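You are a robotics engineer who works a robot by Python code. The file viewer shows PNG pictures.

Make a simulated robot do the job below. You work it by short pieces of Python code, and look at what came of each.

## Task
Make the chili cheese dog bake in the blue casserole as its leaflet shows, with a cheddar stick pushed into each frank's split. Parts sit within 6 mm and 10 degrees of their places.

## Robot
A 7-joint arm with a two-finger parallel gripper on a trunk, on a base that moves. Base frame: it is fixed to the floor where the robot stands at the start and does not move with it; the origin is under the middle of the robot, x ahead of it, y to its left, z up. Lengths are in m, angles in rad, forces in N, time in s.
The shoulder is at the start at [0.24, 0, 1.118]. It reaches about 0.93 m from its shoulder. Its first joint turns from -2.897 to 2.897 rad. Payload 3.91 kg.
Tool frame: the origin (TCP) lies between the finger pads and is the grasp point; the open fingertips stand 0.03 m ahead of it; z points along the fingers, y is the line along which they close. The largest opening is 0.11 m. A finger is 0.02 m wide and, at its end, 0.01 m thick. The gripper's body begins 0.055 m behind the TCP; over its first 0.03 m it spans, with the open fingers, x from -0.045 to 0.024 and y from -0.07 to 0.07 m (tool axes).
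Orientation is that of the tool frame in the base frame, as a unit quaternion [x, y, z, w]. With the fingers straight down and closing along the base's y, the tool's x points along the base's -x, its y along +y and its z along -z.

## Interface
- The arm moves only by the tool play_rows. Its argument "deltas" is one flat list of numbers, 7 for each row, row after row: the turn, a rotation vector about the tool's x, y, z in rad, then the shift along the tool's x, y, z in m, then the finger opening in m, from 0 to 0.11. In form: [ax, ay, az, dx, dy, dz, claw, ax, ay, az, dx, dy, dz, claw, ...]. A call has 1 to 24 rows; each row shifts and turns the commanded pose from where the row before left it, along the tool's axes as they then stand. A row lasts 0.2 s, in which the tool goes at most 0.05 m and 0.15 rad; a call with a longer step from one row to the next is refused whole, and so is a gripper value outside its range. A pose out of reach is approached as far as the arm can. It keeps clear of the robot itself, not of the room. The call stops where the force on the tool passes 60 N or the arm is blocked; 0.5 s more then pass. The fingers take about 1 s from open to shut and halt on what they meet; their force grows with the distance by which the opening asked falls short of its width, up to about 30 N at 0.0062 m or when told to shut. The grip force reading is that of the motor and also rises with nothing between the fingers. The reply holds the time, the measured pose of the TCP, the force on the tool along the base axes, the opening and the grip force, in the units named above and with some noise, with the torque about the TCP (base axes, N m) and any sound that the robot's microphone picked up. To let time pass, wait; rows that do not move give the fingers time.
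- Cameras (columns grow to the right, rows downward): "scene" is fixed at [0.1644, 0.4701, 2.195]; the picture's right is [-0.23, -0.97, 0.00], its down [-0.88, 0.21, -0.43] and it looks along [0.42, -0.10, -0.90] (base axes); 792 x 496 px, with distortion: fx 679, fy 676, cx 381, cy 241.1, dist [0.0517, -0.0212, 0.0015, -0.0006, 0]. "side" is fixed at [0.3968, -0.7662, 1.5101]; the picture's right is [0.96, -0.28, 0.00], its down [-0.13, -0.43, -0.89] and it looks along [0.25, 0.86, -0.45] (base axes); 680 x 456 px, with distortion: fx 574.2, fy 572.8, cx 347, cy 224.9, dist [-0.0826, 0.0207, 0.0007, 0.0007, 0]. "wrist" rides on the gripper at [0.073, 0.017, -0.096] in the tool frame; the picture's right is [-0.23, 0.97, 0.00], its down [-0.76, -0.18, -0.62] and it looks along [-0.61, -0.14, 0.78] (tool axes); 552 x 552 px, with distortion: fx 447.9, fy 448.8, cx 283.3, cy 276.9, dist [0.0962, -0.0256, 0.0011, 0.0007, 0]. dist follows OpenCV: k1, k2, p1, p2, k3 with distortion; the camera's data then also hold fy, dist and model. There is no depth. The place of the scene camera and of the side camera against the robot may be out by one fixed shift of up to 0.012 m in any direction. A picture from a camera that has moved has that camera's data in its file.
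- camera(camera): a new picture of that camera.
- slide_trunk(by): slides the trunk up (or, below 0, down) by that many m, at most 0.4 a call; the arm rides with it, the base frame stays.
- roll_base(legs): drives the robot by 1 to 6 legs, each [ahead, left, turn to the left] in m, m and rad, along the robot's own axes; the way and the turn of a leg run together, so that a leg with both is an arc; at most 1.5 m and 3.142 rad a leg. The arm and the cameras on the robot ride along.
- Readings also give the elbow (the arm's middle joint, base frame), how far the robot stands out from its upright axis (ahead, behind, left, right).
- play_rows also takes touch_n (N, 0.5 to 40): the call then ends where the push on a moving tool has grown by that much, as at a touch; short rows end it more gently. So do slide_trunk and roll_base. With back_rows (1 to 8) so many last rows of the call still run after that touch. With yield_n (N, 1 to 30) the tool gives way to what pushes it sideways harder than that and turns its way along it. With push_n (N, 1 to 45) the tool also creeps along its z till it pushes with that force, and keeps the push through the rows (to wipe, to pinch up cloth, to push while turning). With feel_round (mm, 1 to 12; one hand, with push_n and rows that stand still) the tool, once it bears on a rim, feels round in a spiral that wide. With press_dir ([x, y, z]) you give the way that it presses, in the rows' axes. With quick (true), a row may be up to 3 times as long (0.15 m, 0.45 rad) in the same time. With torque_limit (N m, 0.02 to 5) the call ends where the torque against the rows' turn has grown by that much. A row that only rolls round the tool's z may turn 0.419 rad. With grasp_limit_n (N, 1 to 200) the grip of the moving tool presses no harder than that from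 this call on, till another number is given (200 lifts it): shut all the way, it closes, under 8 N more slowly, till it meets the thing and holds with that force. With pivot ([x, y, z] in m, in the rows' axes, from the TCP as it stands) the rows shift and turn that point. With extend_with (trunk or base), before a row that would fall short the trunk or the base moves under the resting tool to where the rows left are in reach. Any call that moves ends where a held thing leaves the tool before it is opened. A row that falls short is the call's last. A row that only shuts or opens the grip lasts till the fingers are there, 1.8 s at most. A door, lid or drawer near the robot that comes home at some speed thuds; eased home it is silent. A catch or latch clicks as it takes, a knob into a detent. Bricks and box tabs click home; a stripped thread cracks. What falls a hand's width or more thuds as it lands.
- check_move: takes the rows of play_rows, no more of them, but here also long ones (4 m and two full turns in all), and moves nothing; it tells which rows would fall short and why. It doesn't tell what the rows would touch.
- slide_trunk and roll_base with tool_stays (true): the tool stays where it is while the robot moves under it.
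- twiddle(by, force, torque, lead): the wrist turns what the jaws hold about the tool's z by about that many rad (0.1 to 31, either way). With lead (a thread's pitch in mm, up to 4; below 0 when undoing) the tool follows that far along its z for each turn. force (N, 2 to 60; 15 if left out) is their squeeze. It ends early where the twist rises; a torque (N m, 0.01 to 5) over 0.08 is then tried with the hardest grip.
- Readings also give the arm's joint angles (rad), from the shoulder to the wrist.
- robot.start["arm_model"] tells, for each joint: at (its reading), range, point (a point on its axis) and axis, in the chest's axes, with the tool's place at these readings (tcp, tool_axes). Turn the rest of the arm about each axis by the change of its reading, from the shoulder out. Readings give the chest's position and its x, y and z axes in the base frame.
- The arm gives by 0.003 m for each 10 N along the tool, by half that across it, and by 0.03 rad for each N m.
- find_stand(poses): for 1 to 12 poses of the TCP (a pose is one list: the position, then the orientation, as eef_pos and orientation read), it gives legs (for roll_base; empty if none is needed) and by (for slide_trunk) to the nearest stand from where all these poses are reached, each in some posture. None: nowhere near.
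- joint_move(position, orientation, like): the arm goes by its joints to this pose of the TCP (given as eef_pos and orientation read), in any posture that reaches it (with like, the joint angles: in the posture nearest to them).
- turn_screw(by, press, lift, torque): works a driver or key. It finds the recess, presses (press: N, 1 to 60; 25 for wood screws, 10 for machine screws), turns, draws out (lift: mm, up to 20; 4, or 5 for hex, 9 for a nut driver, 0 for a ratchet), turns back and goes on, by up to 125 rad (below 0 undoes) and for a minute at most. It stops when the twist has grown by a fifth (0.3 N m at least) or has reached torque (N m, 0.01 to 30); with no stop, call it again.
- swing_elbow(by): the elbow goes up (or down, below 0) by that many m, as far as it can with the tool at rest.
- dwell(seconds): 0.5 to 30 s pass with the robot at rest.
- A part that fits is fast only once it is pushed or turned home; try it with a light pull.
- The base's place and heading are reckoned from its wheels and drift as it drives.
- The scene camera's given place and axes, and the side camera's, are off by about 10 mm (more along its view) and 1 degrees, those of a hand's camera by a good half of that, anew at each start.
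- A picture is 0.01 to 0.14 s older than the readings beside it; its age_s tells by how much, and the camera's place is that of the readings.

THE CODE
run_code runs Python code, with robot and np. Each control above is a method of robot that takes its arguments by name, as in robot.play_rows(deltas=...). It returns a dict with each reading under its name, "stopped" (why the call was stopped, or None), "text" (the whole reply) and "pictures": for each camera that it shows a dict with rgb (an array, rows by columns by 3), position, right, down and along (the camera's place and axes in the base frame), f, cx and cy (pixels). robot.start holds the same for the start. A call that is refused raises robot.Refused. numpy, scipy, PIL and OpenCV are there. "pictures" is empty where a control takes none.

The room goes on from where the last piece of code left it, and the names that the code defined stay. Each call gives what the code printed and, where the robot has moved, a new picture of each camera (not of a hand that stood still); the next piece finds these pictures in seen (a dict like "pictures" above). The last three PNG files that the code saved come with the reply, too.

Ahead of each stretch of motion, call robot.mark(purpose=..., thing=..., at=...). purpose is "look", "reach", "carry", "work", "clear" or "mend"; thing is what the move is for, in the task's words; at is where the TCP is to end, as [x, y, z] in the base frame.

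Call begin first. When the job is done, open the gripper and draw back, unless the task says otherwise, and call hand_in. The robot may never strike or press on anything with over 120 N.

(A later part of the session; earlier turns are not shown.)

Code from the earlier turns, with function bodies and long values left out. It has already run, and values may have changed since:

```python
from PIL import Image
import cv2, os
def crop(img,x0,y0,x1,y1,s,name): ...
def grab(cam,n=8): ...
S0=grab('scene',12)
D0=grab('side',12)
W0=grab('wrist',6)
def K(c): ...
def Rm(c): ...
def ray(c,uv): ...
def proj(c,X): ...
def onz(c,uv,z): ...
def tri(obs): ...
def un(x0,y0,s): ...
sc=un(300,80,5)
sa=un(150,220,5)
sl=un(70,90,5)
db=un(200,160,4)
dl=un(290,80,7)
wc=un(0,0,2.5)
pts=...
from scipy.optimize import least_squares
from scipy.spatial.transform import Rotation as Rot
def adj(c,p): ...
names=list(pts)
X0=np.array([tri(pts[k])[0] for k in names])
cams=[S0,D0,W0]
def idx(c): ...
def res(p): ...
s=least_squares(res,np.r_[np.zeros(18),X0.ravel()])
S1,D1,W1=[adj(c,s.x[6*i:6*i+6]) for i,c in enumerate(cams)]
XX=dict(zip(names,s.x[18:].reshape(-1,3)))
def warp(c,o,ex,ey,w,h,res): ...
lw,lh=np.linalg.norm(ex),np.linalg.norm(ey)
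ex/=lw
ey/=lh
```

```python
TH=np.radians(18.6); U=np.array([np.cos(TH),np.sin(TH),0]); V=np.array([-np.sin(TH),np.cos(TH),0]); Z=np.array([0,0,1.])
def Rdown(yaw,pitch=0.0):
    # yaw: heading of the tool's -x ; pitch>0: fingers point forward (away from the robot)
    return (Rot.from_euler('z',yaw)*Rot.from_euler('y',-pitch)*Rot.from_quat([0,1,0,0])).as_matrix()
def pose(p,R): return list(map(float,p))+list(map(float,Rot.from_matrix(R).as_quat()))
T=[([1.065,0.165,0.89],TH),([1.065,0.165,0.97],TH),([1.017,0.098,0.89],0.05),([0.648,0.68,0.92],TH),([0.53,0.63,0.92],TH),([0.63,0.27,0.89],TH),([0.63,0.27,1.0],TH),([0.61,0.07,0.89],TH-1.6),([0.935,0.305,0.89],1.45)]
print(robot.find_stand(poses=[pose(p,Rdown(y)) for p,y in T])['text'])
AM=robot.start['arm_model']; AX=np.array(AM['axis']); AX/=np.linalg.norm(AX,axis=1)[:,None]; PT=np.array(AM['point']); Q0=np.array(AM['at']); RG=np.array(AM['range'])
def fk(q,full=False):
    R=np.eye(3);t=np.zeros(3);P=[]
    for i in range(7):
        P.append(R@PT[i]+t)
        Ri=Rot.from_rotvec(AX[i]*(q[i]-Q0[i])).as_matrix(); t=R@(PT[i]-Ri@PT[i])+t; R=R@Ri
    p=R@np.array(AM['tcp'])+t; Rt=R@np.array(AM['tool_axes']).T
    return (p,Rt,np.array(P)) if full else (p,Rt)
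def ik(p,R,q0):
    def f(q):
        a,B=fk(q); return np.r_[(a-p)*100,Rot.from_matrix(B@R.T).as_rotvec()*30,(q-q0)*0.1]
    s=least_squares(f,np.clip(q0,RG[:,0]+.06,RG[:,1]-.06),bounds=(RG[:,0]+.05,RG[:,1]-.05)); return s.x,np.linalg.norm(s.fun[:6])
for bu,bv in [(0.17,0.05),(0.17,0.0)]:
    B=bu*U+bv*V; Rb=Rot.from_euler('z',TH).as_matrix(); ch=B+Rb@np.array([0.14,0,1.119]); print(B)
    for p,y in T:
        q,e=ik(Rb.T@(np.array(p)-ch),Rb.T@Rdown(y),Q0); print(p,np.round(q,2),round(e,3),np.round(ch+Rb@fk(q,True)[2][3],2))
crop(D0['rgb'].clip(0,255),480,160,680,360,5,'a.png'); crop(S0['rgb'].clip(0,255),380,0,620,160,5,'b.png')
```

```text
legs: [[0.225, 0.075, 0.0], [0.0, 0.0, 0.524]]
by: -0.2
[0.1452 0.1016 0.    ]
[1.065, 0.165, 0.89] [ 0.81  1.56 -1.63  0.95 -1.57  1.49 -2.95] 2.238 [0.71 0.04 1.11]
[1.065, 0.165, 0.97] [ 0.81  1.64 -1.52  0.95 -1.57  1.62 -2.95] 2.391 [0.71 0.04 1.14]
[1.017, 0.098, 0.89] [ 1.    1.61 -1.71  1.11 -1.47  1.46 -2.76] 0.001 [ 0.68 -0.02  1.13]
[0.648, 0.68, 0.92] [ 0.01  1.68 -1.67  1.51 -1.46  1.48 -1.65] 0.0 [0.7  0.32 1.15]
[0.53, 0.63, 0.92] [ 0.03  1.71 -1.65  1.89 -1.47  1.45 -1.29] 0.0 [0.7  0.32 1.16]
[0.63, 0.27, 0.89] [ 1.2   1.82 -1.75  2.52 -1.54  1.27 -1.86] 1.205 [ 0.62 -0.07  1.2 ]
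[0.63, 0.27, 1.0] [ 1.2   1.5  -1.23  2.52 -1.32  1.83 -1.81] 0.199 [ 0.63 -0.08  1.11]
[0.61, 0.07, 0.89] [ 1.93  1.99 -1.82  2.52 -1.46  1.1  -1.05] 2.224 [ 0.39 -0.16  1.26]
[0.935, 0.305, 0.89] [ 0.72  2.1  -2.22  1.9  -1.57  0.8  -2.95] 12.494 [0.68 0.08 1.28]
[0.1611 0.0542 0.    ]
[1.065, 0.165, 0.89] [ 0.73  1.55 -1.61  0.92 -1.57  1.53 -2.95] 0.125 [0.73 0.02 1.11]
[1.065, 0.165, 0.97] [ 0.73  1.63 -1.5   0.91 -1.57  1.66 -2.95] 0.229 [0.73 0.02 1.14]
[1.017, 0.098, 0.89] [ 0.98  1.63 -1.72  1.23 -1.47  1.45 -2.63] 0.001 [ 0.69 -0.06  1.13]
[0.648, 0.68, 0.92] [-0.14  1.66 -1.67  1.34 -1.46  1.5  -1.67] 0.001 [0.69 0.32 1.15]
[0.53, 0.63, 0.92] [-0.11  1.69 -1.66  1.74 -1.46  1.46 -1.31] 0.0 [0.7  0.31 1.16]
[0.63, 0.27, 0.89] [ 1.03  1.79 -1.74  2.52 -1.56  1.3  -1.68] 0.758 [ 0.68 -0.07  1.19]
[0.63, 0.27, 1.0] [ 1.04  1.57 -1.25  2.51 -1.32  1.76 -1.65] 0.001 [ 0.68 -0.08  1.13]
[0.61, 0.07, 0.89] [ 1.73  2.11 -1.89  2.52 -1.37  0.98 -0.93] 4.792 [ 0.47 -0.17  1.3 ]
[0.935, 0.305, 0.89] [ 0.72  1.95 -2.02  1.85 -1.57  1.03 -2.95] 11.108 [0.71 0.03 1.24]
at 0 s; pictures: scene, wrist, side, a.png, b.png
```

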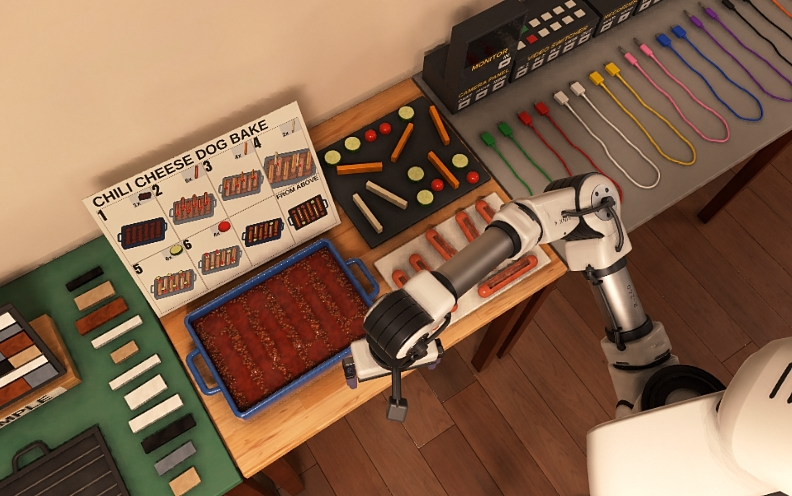

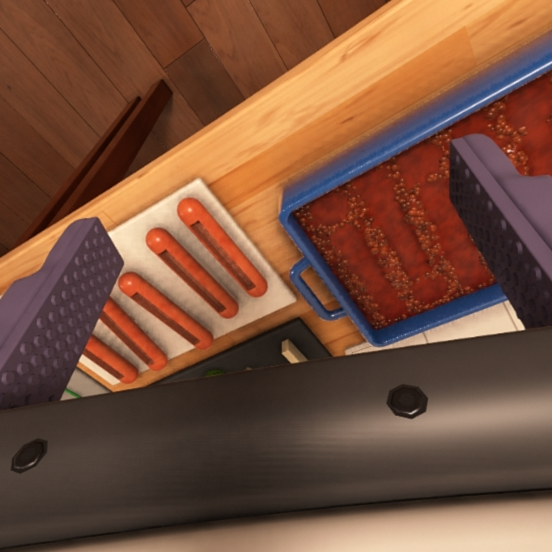

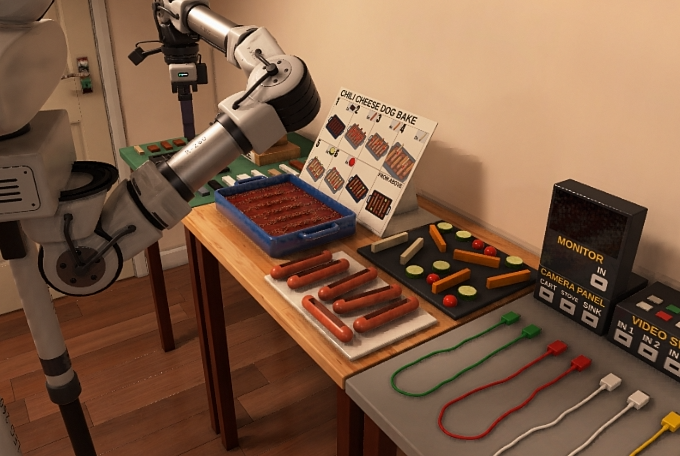

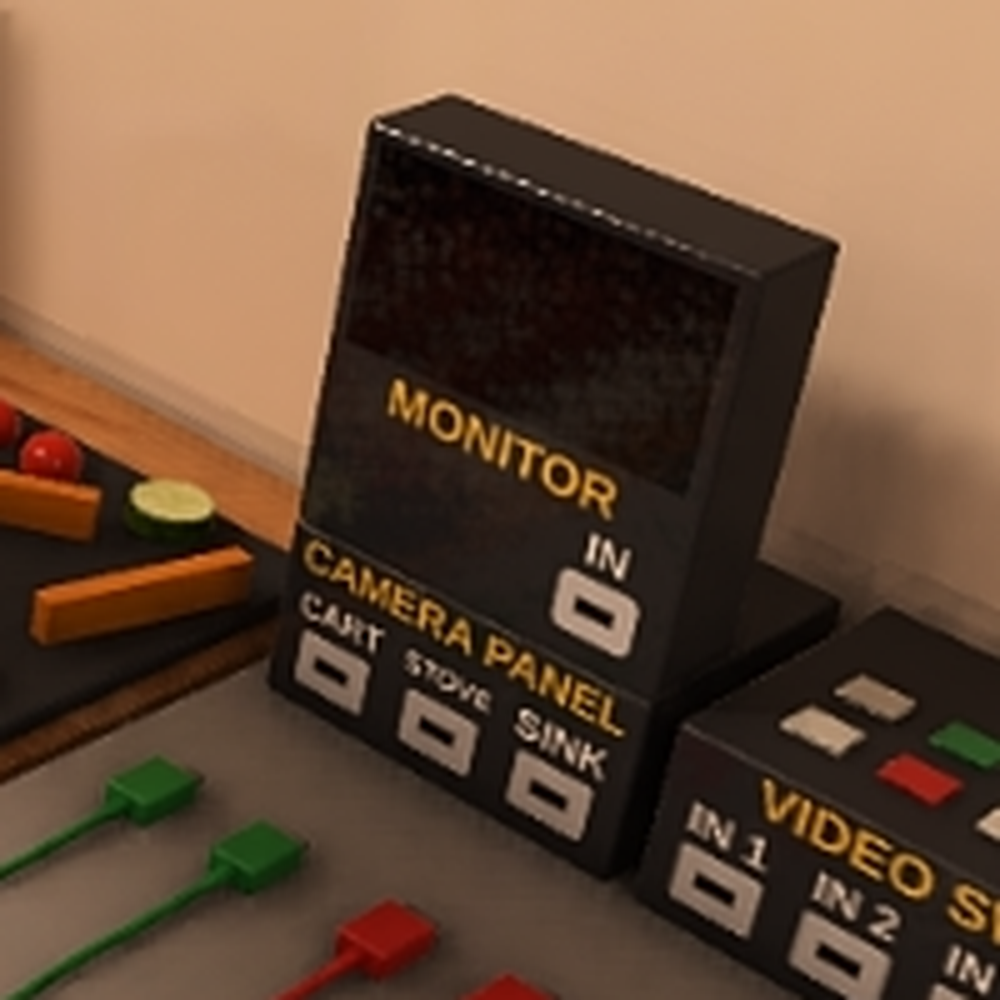

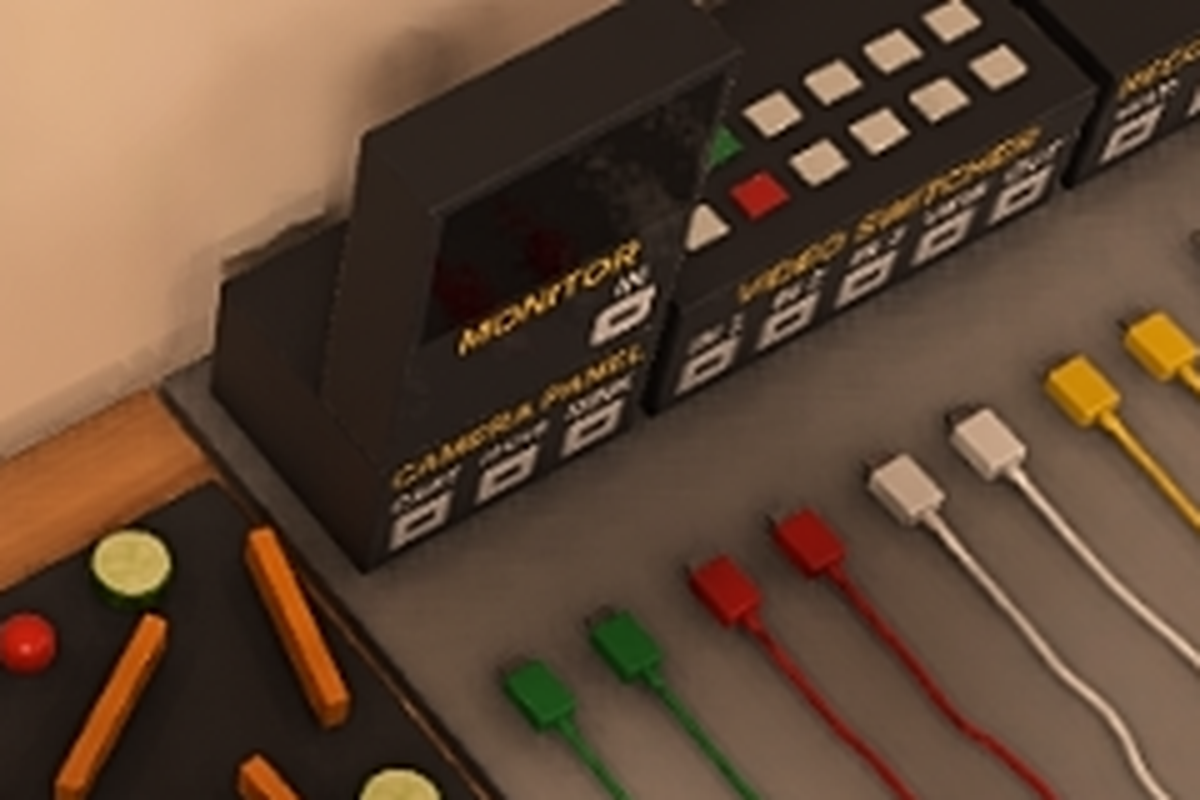

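```python
LOG=[]
def state(r):
    return np.array(r['eef_pos']),Rot.from_quat(r['orientation']).as_matrix()
def brief(r):
    p,R=state(r); print('t',r['time_s'],'stop',r['stopped'],'p',p,'uv',np.round([p@U,p@V],4),'yaw',round(np.degrees(np.arctan2(-R[1,0],-R[0,0])),2),'z',R[:,2],'F',r['force'],'T',r['torque'],'g',r['grip_width'],r['gripper_force'],'q',r['joint angles'])
    extra=[l for l in r['text'].split('\n') if not any(l.startswith(k) for k in ['time_s','eef_pos','orientation','force:','torque','grip','joint angles','elbow','trunk travel','robot x','stands out','chest'])]
    if extra: print('  ',extra)
th=TH; Vm=np.array([[np.sin(th)/th,-(1-np.cos(th))/th],[(1-np.cos(th))/th,np.sin(th)/th]])
a,l=np.linalg.solve(Vm,(0.05*U+0.04*V)[:2]); print(a,l)
robot.mark(purpose='reach',thing='franks',at=[0.298,0.544,1.195])
r=robot.roll_base(legs=[[float(a),float(l),float(th)]]); print(r['text'])
```

```text
0.04306749597527323 0.047763877655927336
time_s: 1.7
eef_pos: [0.2982, 0.5441, 1.1949]
orientation: [-0.16, 0.987, 0.0, 0.0]
force: [-0.3, -0.2, 0.9]
torque: [0.0, -0.02, 0.0]
grip_width: 0.1098
gripper_force: 0.0
joint angles: [-0.101, 2.063, -1.175, 1.799, -0.986, 1.796, -1.07]
elbow: [0.5306, 0.2877, 1.3036]
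trunk travel left (down, up): [-0.633, 0.049]
robot x, y, heading: [0.0332, 0.0551, 0.326]
stands out: [0.623, 0.34, 0.452, 0.34]
chest position: [0.1669, 0.0965, 1.1183]
chest axes: [[0.9487, 0.3162, -0.0001], [-0.3162, 0.9487, -0.0003], [0.0, 0.0003, 1.0]]
at 2 s; pictures: scene, wrist, side
```

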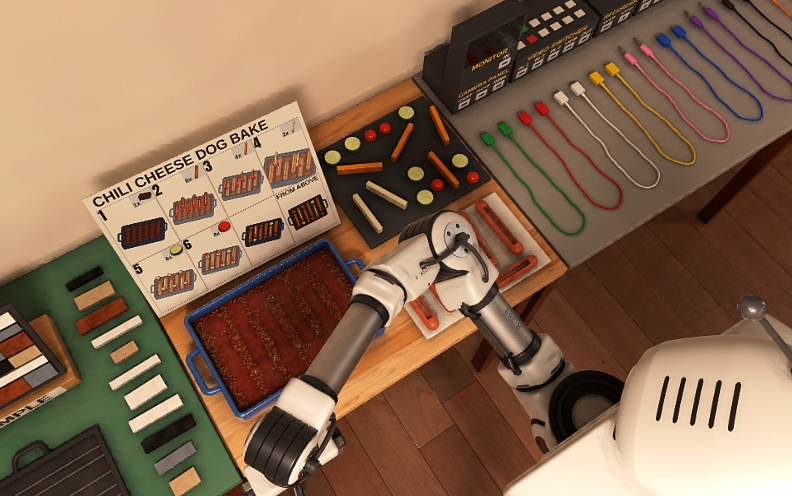

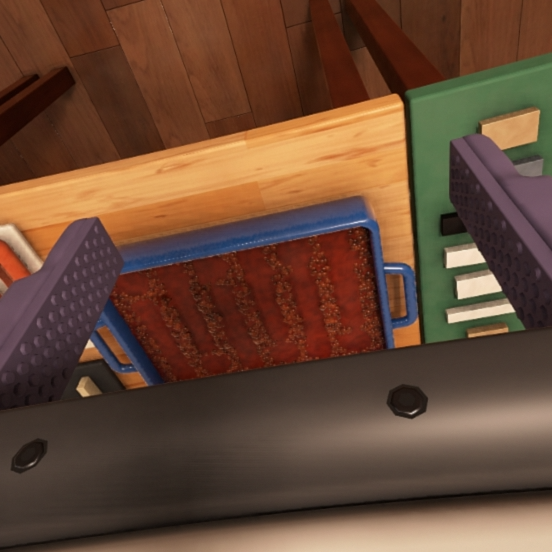

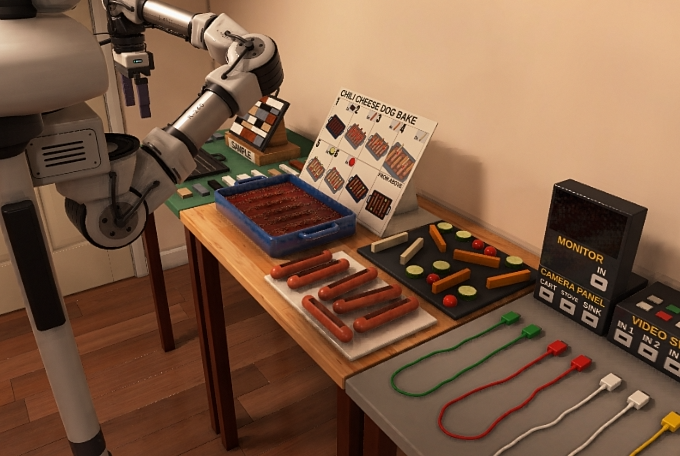

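```python
for i in range(4):
    r=robot.camera(camera='wrist'); c=r['pictures']['wrist']
    print({k:v for k,v in r.items() if k in('eef_pos','orientation','time_s','grip_width')},c['position'],c['along'],c['right'])
print(r['text'])
p,R=state(robot.start); c=robot.start['pictures']['wrist']
print(R.T@(c['position']-p), Rm(c)@R)
```

```text
{} [0.2246 0.5353 1.29  ] [ 0.6215  0.0581 -0.7813] [-0.093   0.9957  0.0001]
{} [0.2246 0.5353 1.29  ] [ 0.6215  0.0581 -0.7813] [-0.093   0.9957  0.0001]
{} [0.2246 0.5353 1.29  ] [ 0.6215  0.0581 -0.7813] [-0.093   0.9957  0.0001]
{} [0.2246 0.5353 1.29  ] [ 0.6215  0.0581 -0.7813] [-0.093   0.9957  0.0001]
taken
[ 0.0724  0.0175 -0.0946] [[-0.2272  0.9738 -0.0005]
 [-0.7617 -0.178  -0.623 ]
 [-0.6068 -0.1411  0.7822]]
at 2 s; pictures: none, as the robot has not moved
```

```python
from scipy.spatial.transform import Slerp
HE_t=np.array([0.073,0.017,-0.096]); _R=np.array([[-0.2272,0.9738,-0.0005],[-0.7617,-0.178,-0.623],[-0.6068,-0.1411,0.7822]])
HE_R=Rot.from_matrix(_R).as_matrix()   # rows: camera axes in the tool frame
def toolpose(c):
    R=Rot.from_matrix(Rm(c).T@HE_R).as_matrix(); return c['position']-R@HE_t,R
def UVZ(u,v,z): return u*U+v*V+z*Z
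def uvz(p): p=np.asarray(p); return np.stack([p@U,p@V,p@Z],-1)
WA=grab('wrist',6); SA=grab('scene',8)
CMD={}; CMD['p'],CMD['R']=toolpose(WA); CMD['g']=0.11
def plan(wps,vmax=0.04,wmax=0.13,acc=0.012,vend=0.004,rad=0.03):
    """wps: list of (p,R,g); rounded corners, eased speed. Returns list of (p,R,g)."""
    W=[(CMD['p'],CMD['R'],CMD['g'])]+[(np.array(p,float),R,g) for p,R,g in wps]
    k=vmax/wmax; L=[0]
    for a,b in zip(W,W[1:]):
        L.append(L[-1]+max(np.linalg.norm(b[0]-a[0]),k*Rot.from_matrix(a[1].T@b[1]).magnitude(),1e-5))
    L=np.array(L); Pm=np.array([w[0] for w in W]); G=np.array([w[2] for w in W]); sl=Slerp(L,Rot.from_matrix([w[1] for w in W]))
    lin=lambda s:np.array([np.interp(s,L,Pm[:,j]) for j in range(3)])
    rr=[0]+[min(rad,(L[i]-L[i-1])*0.6 if i==1 else (L[i]-L[i-1])*0.5,(L[i+1]-L[i])*0.5) for i in range(1,len(L)-1)]+[0]
    def P(s):
        for i in range(1,len(L)-1):
            if abs(s-L[i])<rr[i]:
                t=(s-L[i]+rr[i])/(2*rr[i]); return (1-t)**2*lin(L[i]-rr[i])+2*t*(1-t)*Pm[i]+t*t*lin(L[i]+rr[i])
        return lin(s)
    for n in range(1,200):
        i=np.arange(n); v=np.minimum(np.minimum(vmax,acc*(i+0.7)),vend+acc*0.7*(n-1-i))
        if v.sum()>=L[-1]: break
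    s=np.minimum(np.cumsum(v)/v.sum()*L[-1],L[-1])
    return [(P(x),sl(x).as_matrix(),float(np.interp(x,L,G))) for x in s]
def rows(seq):
    p,R=CMD['p'],CMD['R']; d=[]
    for q,Q,g in seq:
        d+=list(Rot.from_matrix(R.T@Q).as_rotvec())+list(R.T@(q-p))+[min(max(g,0),0.11)]; p,R=q,Q
    return [float(x) for x in d]
def play(seq,quiet=False,**kw):
    for i in range(0,len(seq),24):
        ch=seq[i:i+24]; r=robot.play_rows(deltas=rows(ch),**kw)
        c=r['pictures'].get('wrist') or robot.camera(camera='wrist')['pictures']['wrist']
        p,R=toolpose(c); LOG.append((state(r),(p,R),ch[-1]))
        CMD['p'],CMD['R'],CMD['g']=ch[-1]
        if not quiet or r['stopped']:
            brief(r); print('   cam-tool uvz',uvz(p),'err mm',np.round(uvz(p-CMD['p'])*1000,1),'deg',np.round(np.degrees(uvz(Rot.from_matrix(R@CMD['R'].T).as_rotvec())),2))
        if r['stopped']:
            CMD['p'],CMD['R']=p,R; break
    return r
def check(seq):
    print(len(seq),robot.check_move(deltas=rows(seq[:24]))['text'])
Rl=Rdown(TH+np.radians(10),np.radians(22)); pl=UVZ(0.745,0.195,1.035)
# preview where things fall in the picture
c=dict(WA); c['position']=pl+Rl@HE_t; c['right'],c['down'],c['along']=HE_R@Rl.T
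lf=lambda a,b:XX['lTL']+ex*a*0.0003+ey*b*0.0003
print(proj(c,[lf(1218,800),lf(1060,700),lf(1370,900),lf(880,780),lf(540,820),lf(1218,400),XX['dFR'],XX['dFL']]),np.linalg.norm(c['position']-lf(1218,800)))
seq=plan([(pl,Rl,0.11)]); check(seq)
```

```text
[[223.3508 263.885 ]
 [286.1582 297.3332]
 [161.4876 229.6344]
 [351.6293 261.9842]
 [479.1035 237.1986]
 [234.0326 417.7368]
 [212.4092 196.8485]
 [714.8872 142.0437]] 0.3560525858756021
14 every row is in reach
at 2 s; pictures: scene, wrist, side
```

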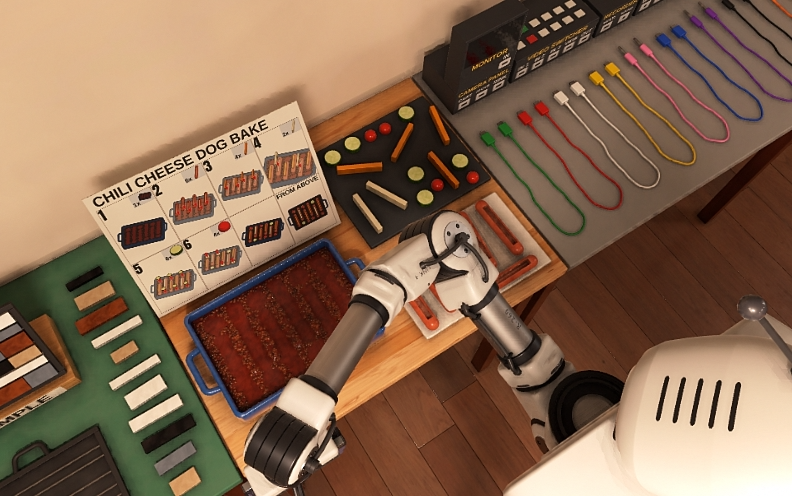

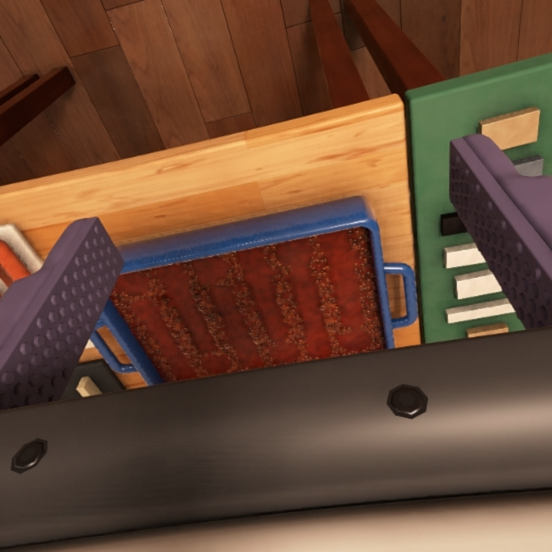

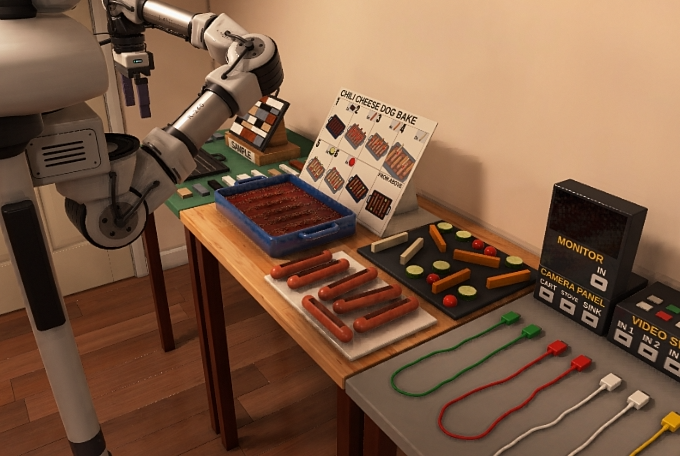

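```python
robot.mark(purpose='look',thing='leaflet and blue casserole',at=[float(x) for x in UVZ(0.76,0.20,1.025)])
r=play(plan([(UVZ(0.645,0.285,1.09),Rdown(TH+np.radians(6),np.radians(4)),0.11)]))
WB=grab('wrist',8)
r=play(plan([(UVZ(0.76,0.20,1.025),Rdown(TH+np.radians(10),np.radians(18)),0.11)]))
WC=grab('wrist',10)
crop(WB['rgb'].clip(0,255),0,0,552,420,2.5,'a.png')
Image.fromarray(warp(WC,lf(350,380),ex,ey,0.325,0.195,0.0002)).save('b.png')
```

```text
t 4.2 stop None p [0.5195 0.4775 1.0896] uv [0.6447 0.2869] yaw 24.48 z [ 0.0552  0.0283 -0.9981] F [0.6, 0.8, -0.1] T [0.03, 0.02, 0.02] g 0.1098 0.0 q [0.412, 1.831, -1.26, 1.972, -1.271, 1.737, -1.625]
   ["joints allow a turn about the tool's z of: [4.712, -1.396]"]
   cam-tool uvz [0.6455 0.2857 1.0886] err mm [ 0.5  0.7 -1.4] deg [ 0.06  0.44 -0.12]
t 6.2 stop None p [0.6544 0.4332 1.0261] uv [0.7584 0.2018] yaw 28.58 z [ 0.2677  0.1498 -0.9518] F [-0.3, -0.4, 0.6] T [0.05, 0.0, -0.01] g 0.1098 0.2 q [0.663, 1.717, -1.384, 2.009, -1.648, 1.555, -1.96]
   ["joints allow a turn about the tool's z of: [5.061, -1.047]"]
   cam-tool uvz [0.7589 0.2003 1.0254] err mm [-1.1  0.3  0.4] deg [ 0.18  0.11 -0.04]
at 6 s; pictures: scene, wrist, side, a.png, b.png
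```

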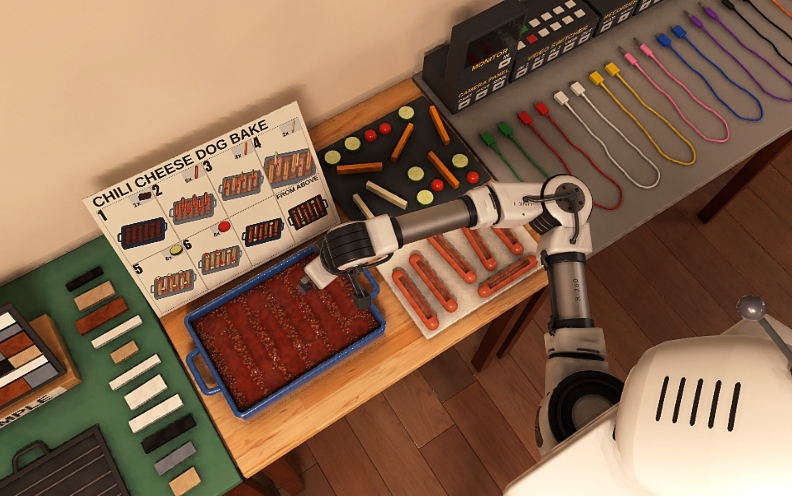

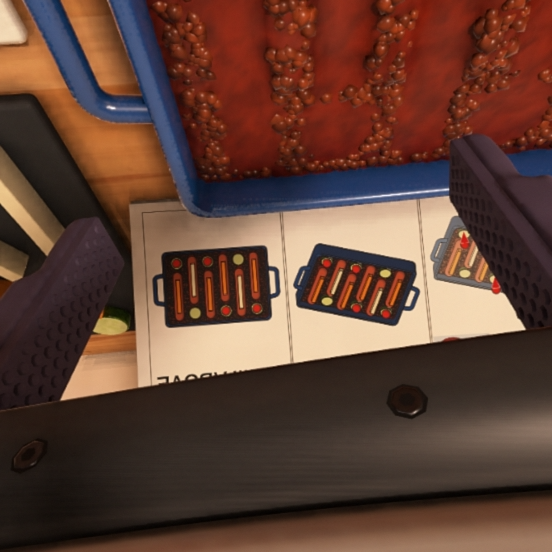

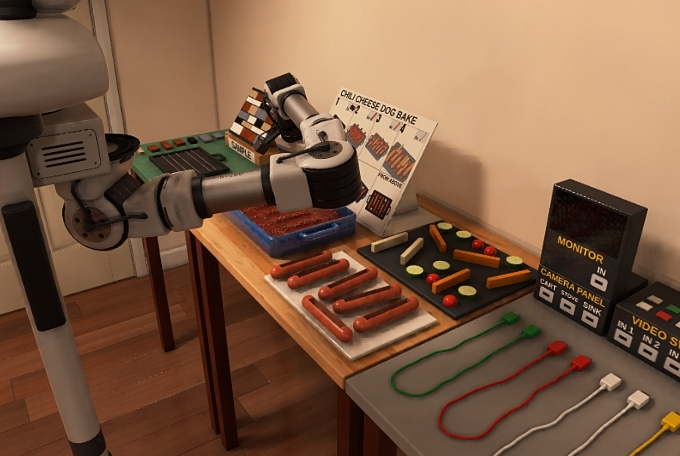

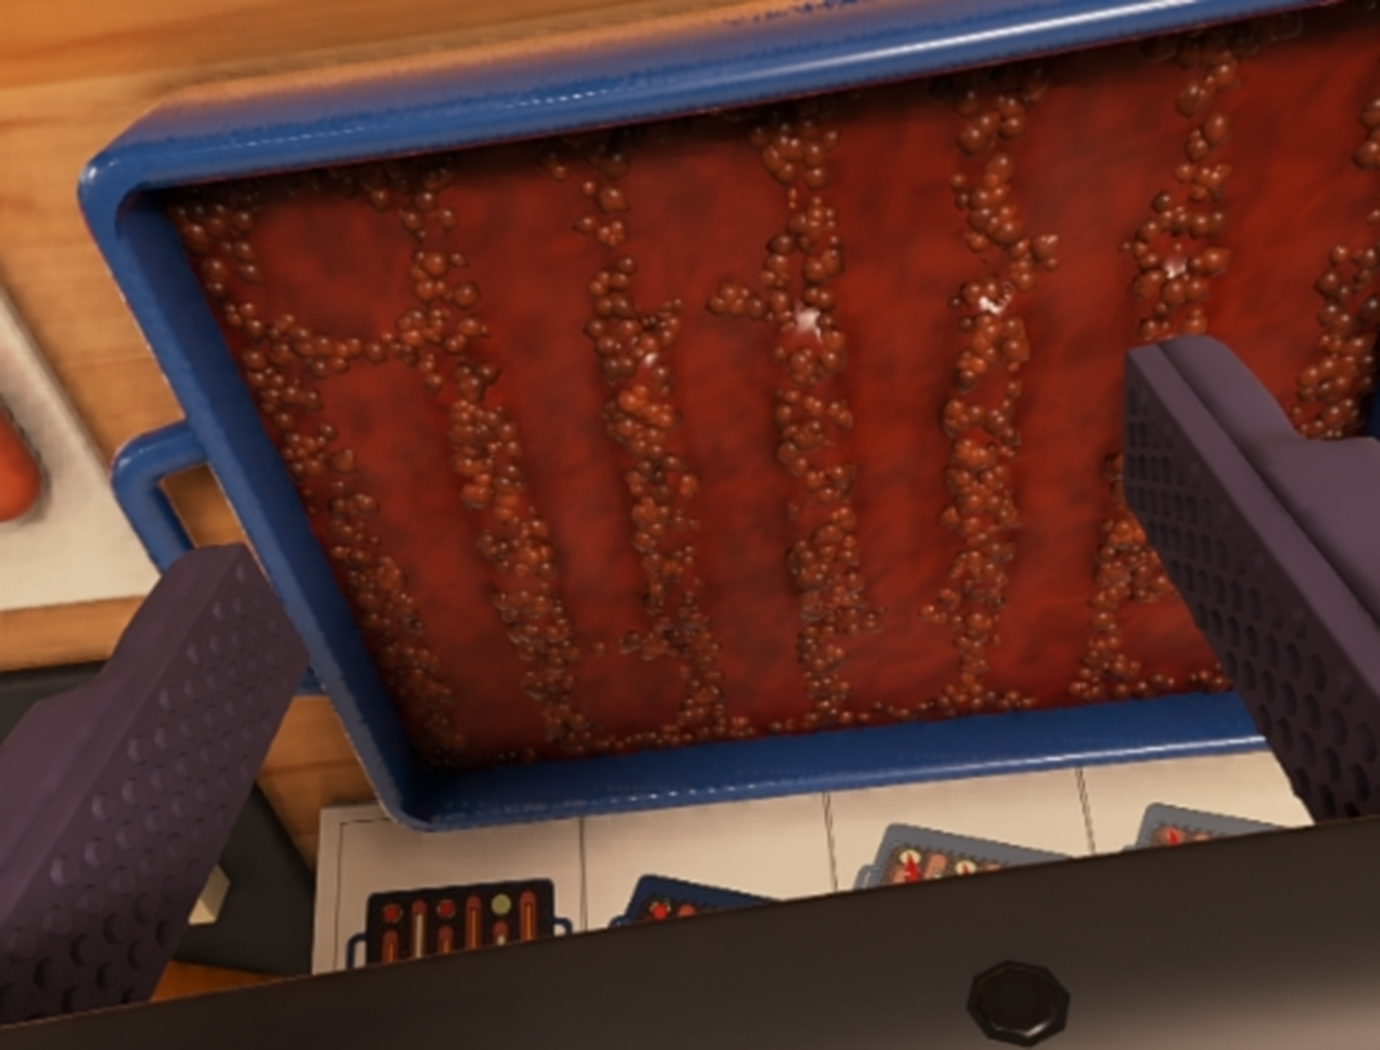

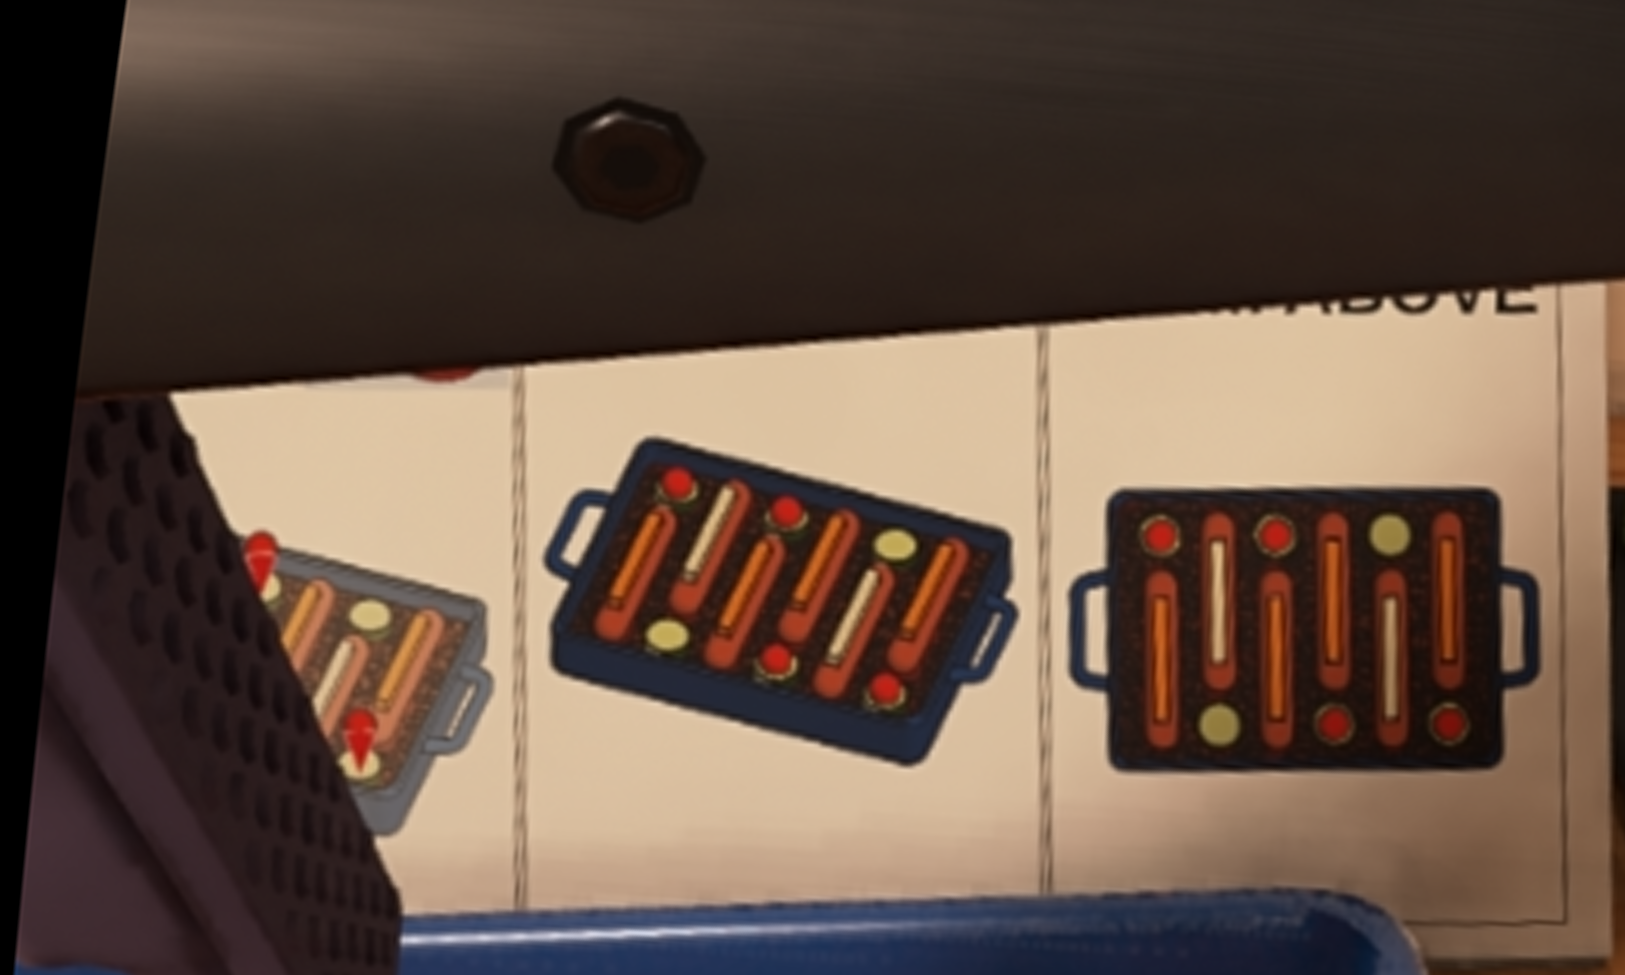

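```python
SC=grab('scene',12); DC=grab('side',12)
Image.fromarray(warp(WC,lf(1040,680),ex,ey,0.108,0.072,0.00007)).save('a.png')
crop(WC['rgb'].clip(0,255),0,0,552,420,2.5,'b.png')
crop(WA['rgb'].clip(0,255),0,0,552,420,2.5,'c.png')
```

```text
at 6 s; pictures: a.png, b.png, c.png
```

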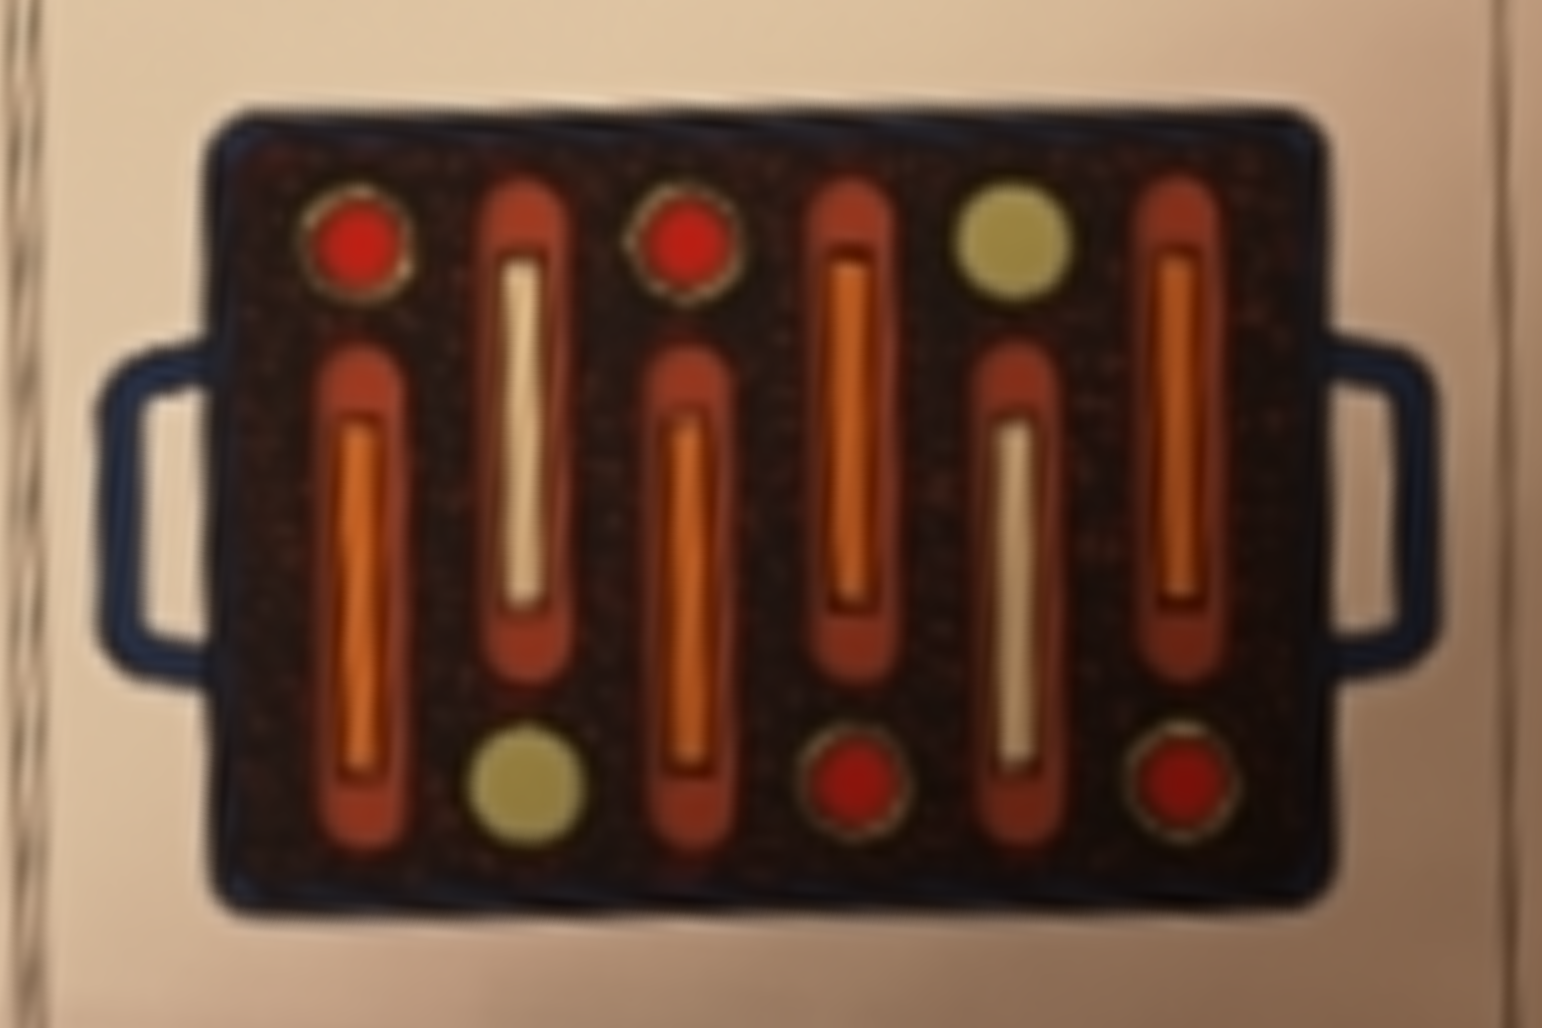

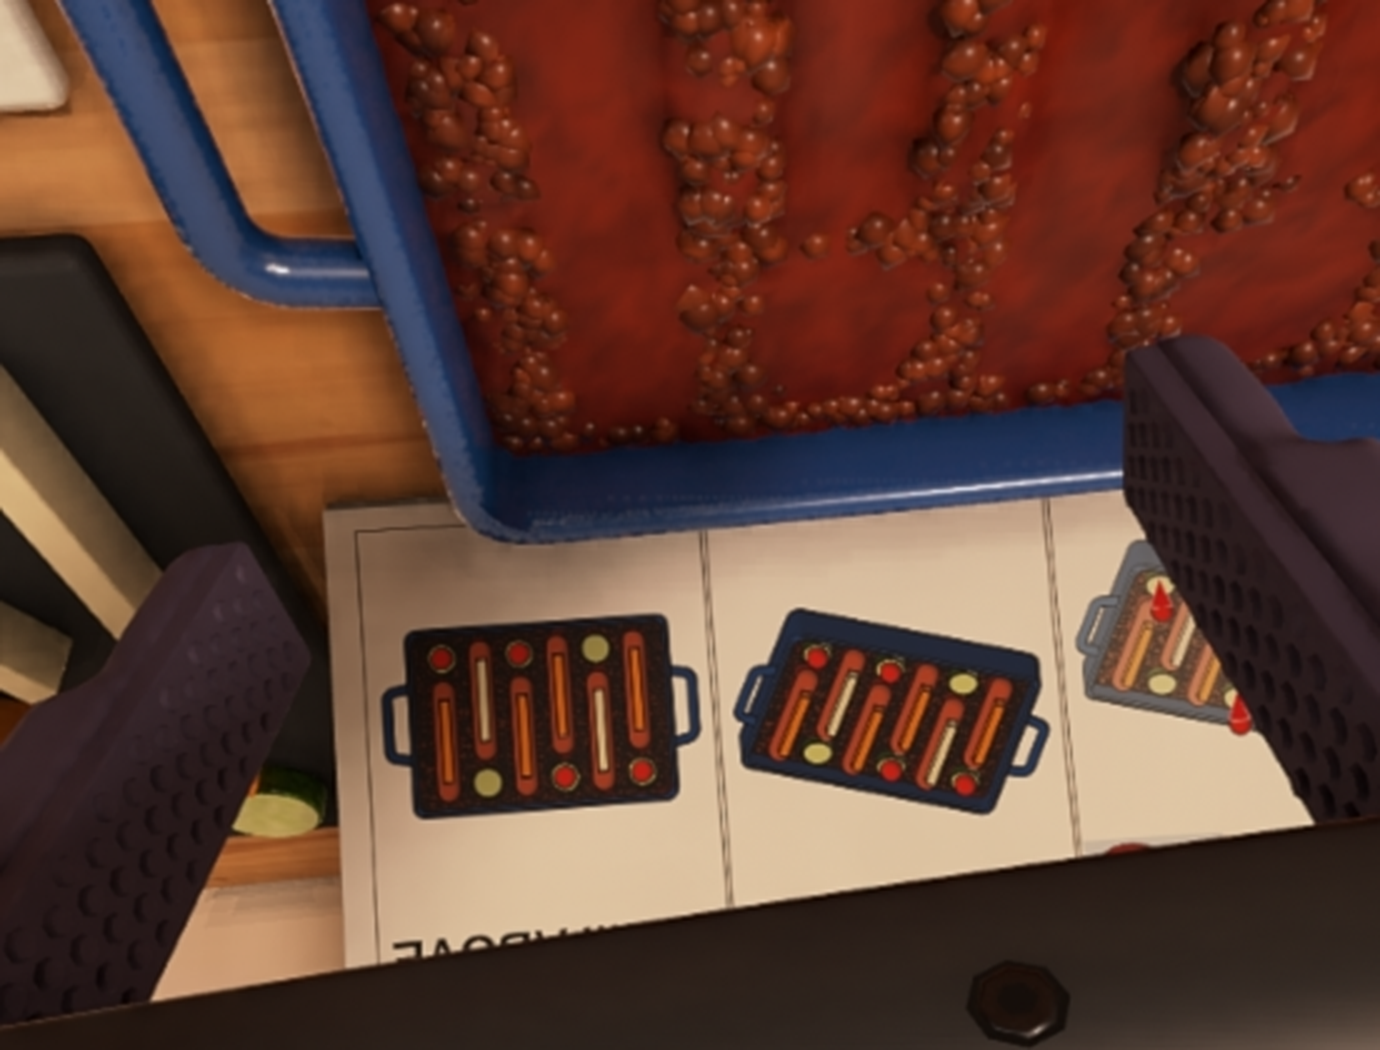

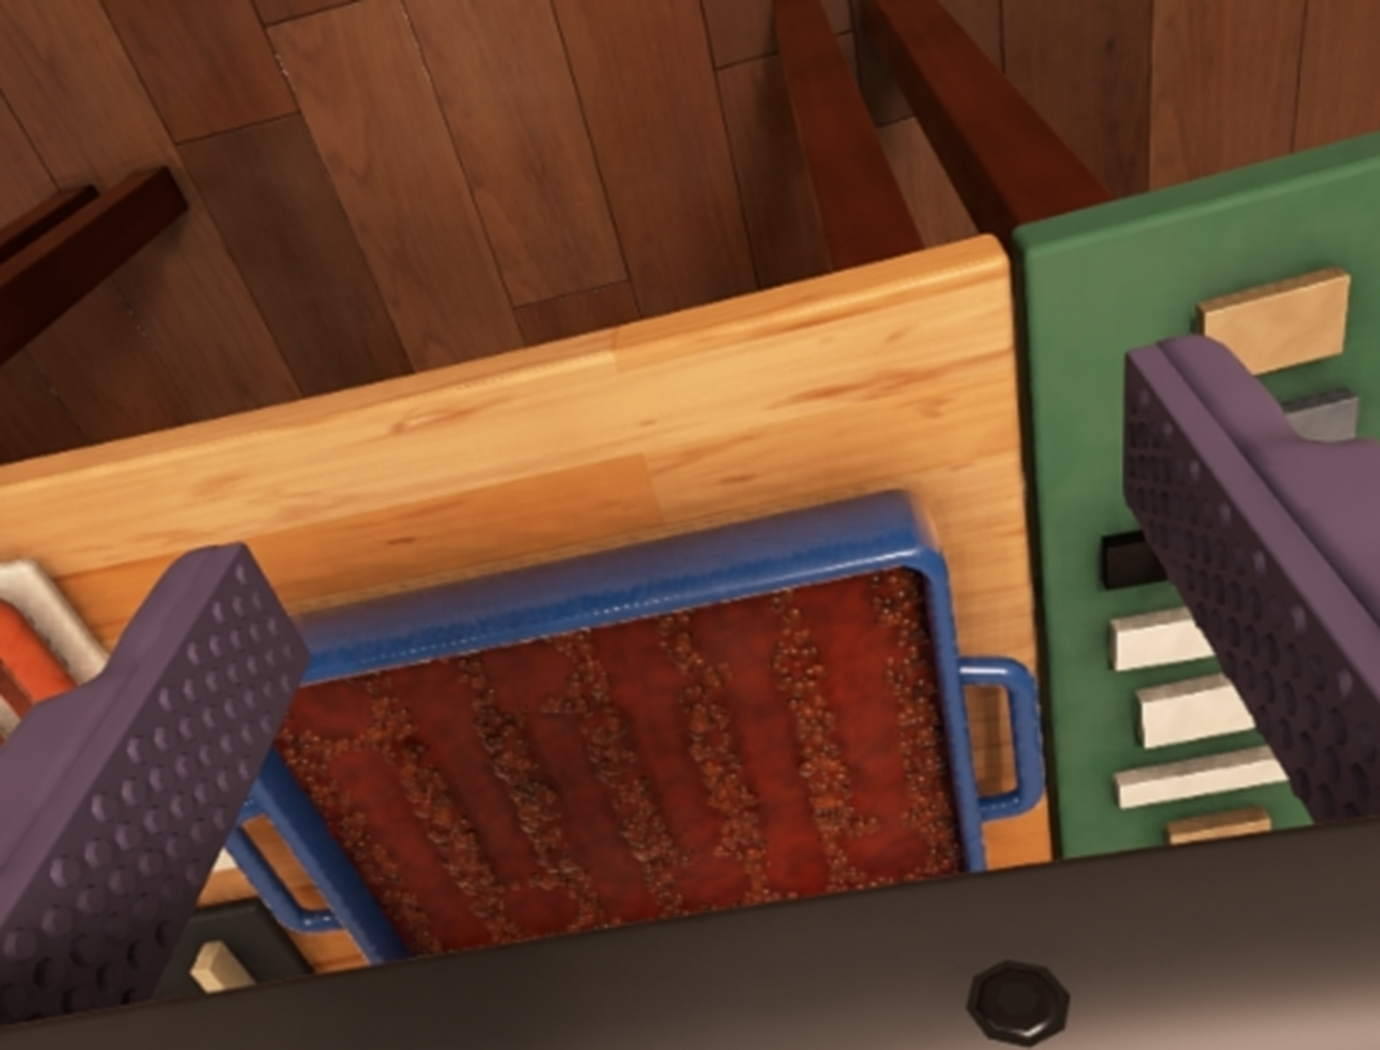

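```python
CT=dict(WA); CT['position']=HE_t.copy(); CT['right'],CT['down'],CT['along']=HE_R
tipsUV=np.array([wc(243,543),wc(310,660),wc(1127,352),wc(1125,497)]); tipsX=np.array([[.01,-.0549,.03],[-.01,-.0549,.03],[.01,.0549,.03],[-.01,.0549,.03]])
print(proj(CT,tipsX),tipsUV)
# mask of the hand in the wrist picture (open fingers)
m=np.full((552,552),255,np.uint8)
for poly in ([(0,760),(170,545),(250,530),(325,660),(165,1000),(0,1040)],[(1115,345),(1210,322),(1310,425),(1380,425),(1380,830),(1300,830),(1112,500)],[(0,1012),(700,898),(1380,805),(1380,1380),(0,1380)],[(0,690),(110,650),(170,545),(170,800),(0,800)]):
    cv2.fillPoly(m,[(np.array(poly)/2.5).astype(np.int32)],0)
MASK_OPEN=m
def wmask(c,m,*a):
    d=dict(c); d['rgb']=m.astype(np.float32); return warp(d,*a)>250
def gray(im):
    g=cv2.cvtColor(im,cv2.COLOR_RGB2GRAY).astype(np.float32); return g
def match(ca,ma,cb,mb,o,e1,e2,w,h,res,win=14,sr=14,blur=1.0,thr=0.75,nmax=150,blurb=None):
    a=(o,e1,e2,w,h,res); A=gray(warp(ca,*a)); B=gray(warp(cb,*a))
    MA=wmask(ca,ma,*a); MB=wmask(cb,mb,*a)
    A=cv2.GaussianBlur(A,(0,0),blur)-cv2.GaussianBlur(A,(0,0),8); B=cv2.GaussianBlur(B,(0,0),blurb or blur)-cv2.GaussianBlur(B,(0,0),8)
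    k=2*(win+3)+1; ok=cv2.erode((MA&MB).astype(np.uint8),np.ones((k,k),np.uint8)); n=win+sr+1; ok[:n]=0;ok[-n:]=0;ok[:,:n]=0;ok[:,-n:]=0
    F=cv2.goodFeaturesToTrack(A,nmax,0.01,win,mask=ok,blockSize=win+1); out=[]
    if F is None: return out
    for x,y in F.reshape(-1,2).astype(int):
        Tm=A[y-win:y+win+1,x-win:x+win+1]; Sm=B[y-win-sr:y+win+sr+1,x-win-sr:x+win+sr+1]
        C=cv2.matchTemplate(Sm,Tm,cv2.TM_CCOEFF_NORMED); j,i=np.unravel_index(C.argmax(),C.shape)
        if C.max()<thr or min(i,j)<1 or max(i,j)>2*sr-1: continue
        dx=i-sr+0.5*(C[j,i-1]-C[j,i+1])/(C[j,i-1]-2*C[j,i]+C[j,i+1]); dy=j-sr+0.5*(C[j-1,i]-C[j+1,i])/(C[j-1,i]-2*C[j,i]+C[j+1,i])
        Xa=np.array(o)+res*(x*np.array(e1)+y*np.array(e2)); Xb=Xa+res*(dx*np.array(e1)+dy*np.array(e2))
        out.append((proj(ca,Xa)[0],proj(cb,Xb)[0],Xa,np.array([dx,dy])*res))
    return out
full=lambda c:np.full(c['rgb'].shape[:2],255,np.uint8)
chili=(UVZ(0.88,0.49,0.878),-V,-U,0.35,0.25,0.0006)
for nm,(a,b) in dict(BC=(WB,WC),AB=(WA,WB),OB=(W0,WB),OA=(W0,WA)).items():
    M=match(a,MASK_OPEN,b,MASK_OPEN,*chili,sr=20); print(nm,len(M),np.median([x[3] for x in M],0)*1000 if M else None)
Image.fromarray(np.vstack([np.hstack([warp(c,*chili) for c in (WB,WC)]),np.hstack([warp(c,*chili) for c in (WA,S1)])])).save('a.png')
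```

```text
[[110.9895 222.1311]
 [137.7527 269.8948]
 [461.3288 147.1438]
 [459.9257 207.0269]] [[ 96.9 216.9]
 [123.7 263.7]
 [450.5 140.5]
 [449.7 198.5]]
BC 41 [-3.0469 -0.9077]
AB 50 [-3.2352  1.1322]
OB 96 [ 1.0449 -1.0071]
OA 36 [ 3.4626 -1.7091]
at 6 s; pictures: a.png
```

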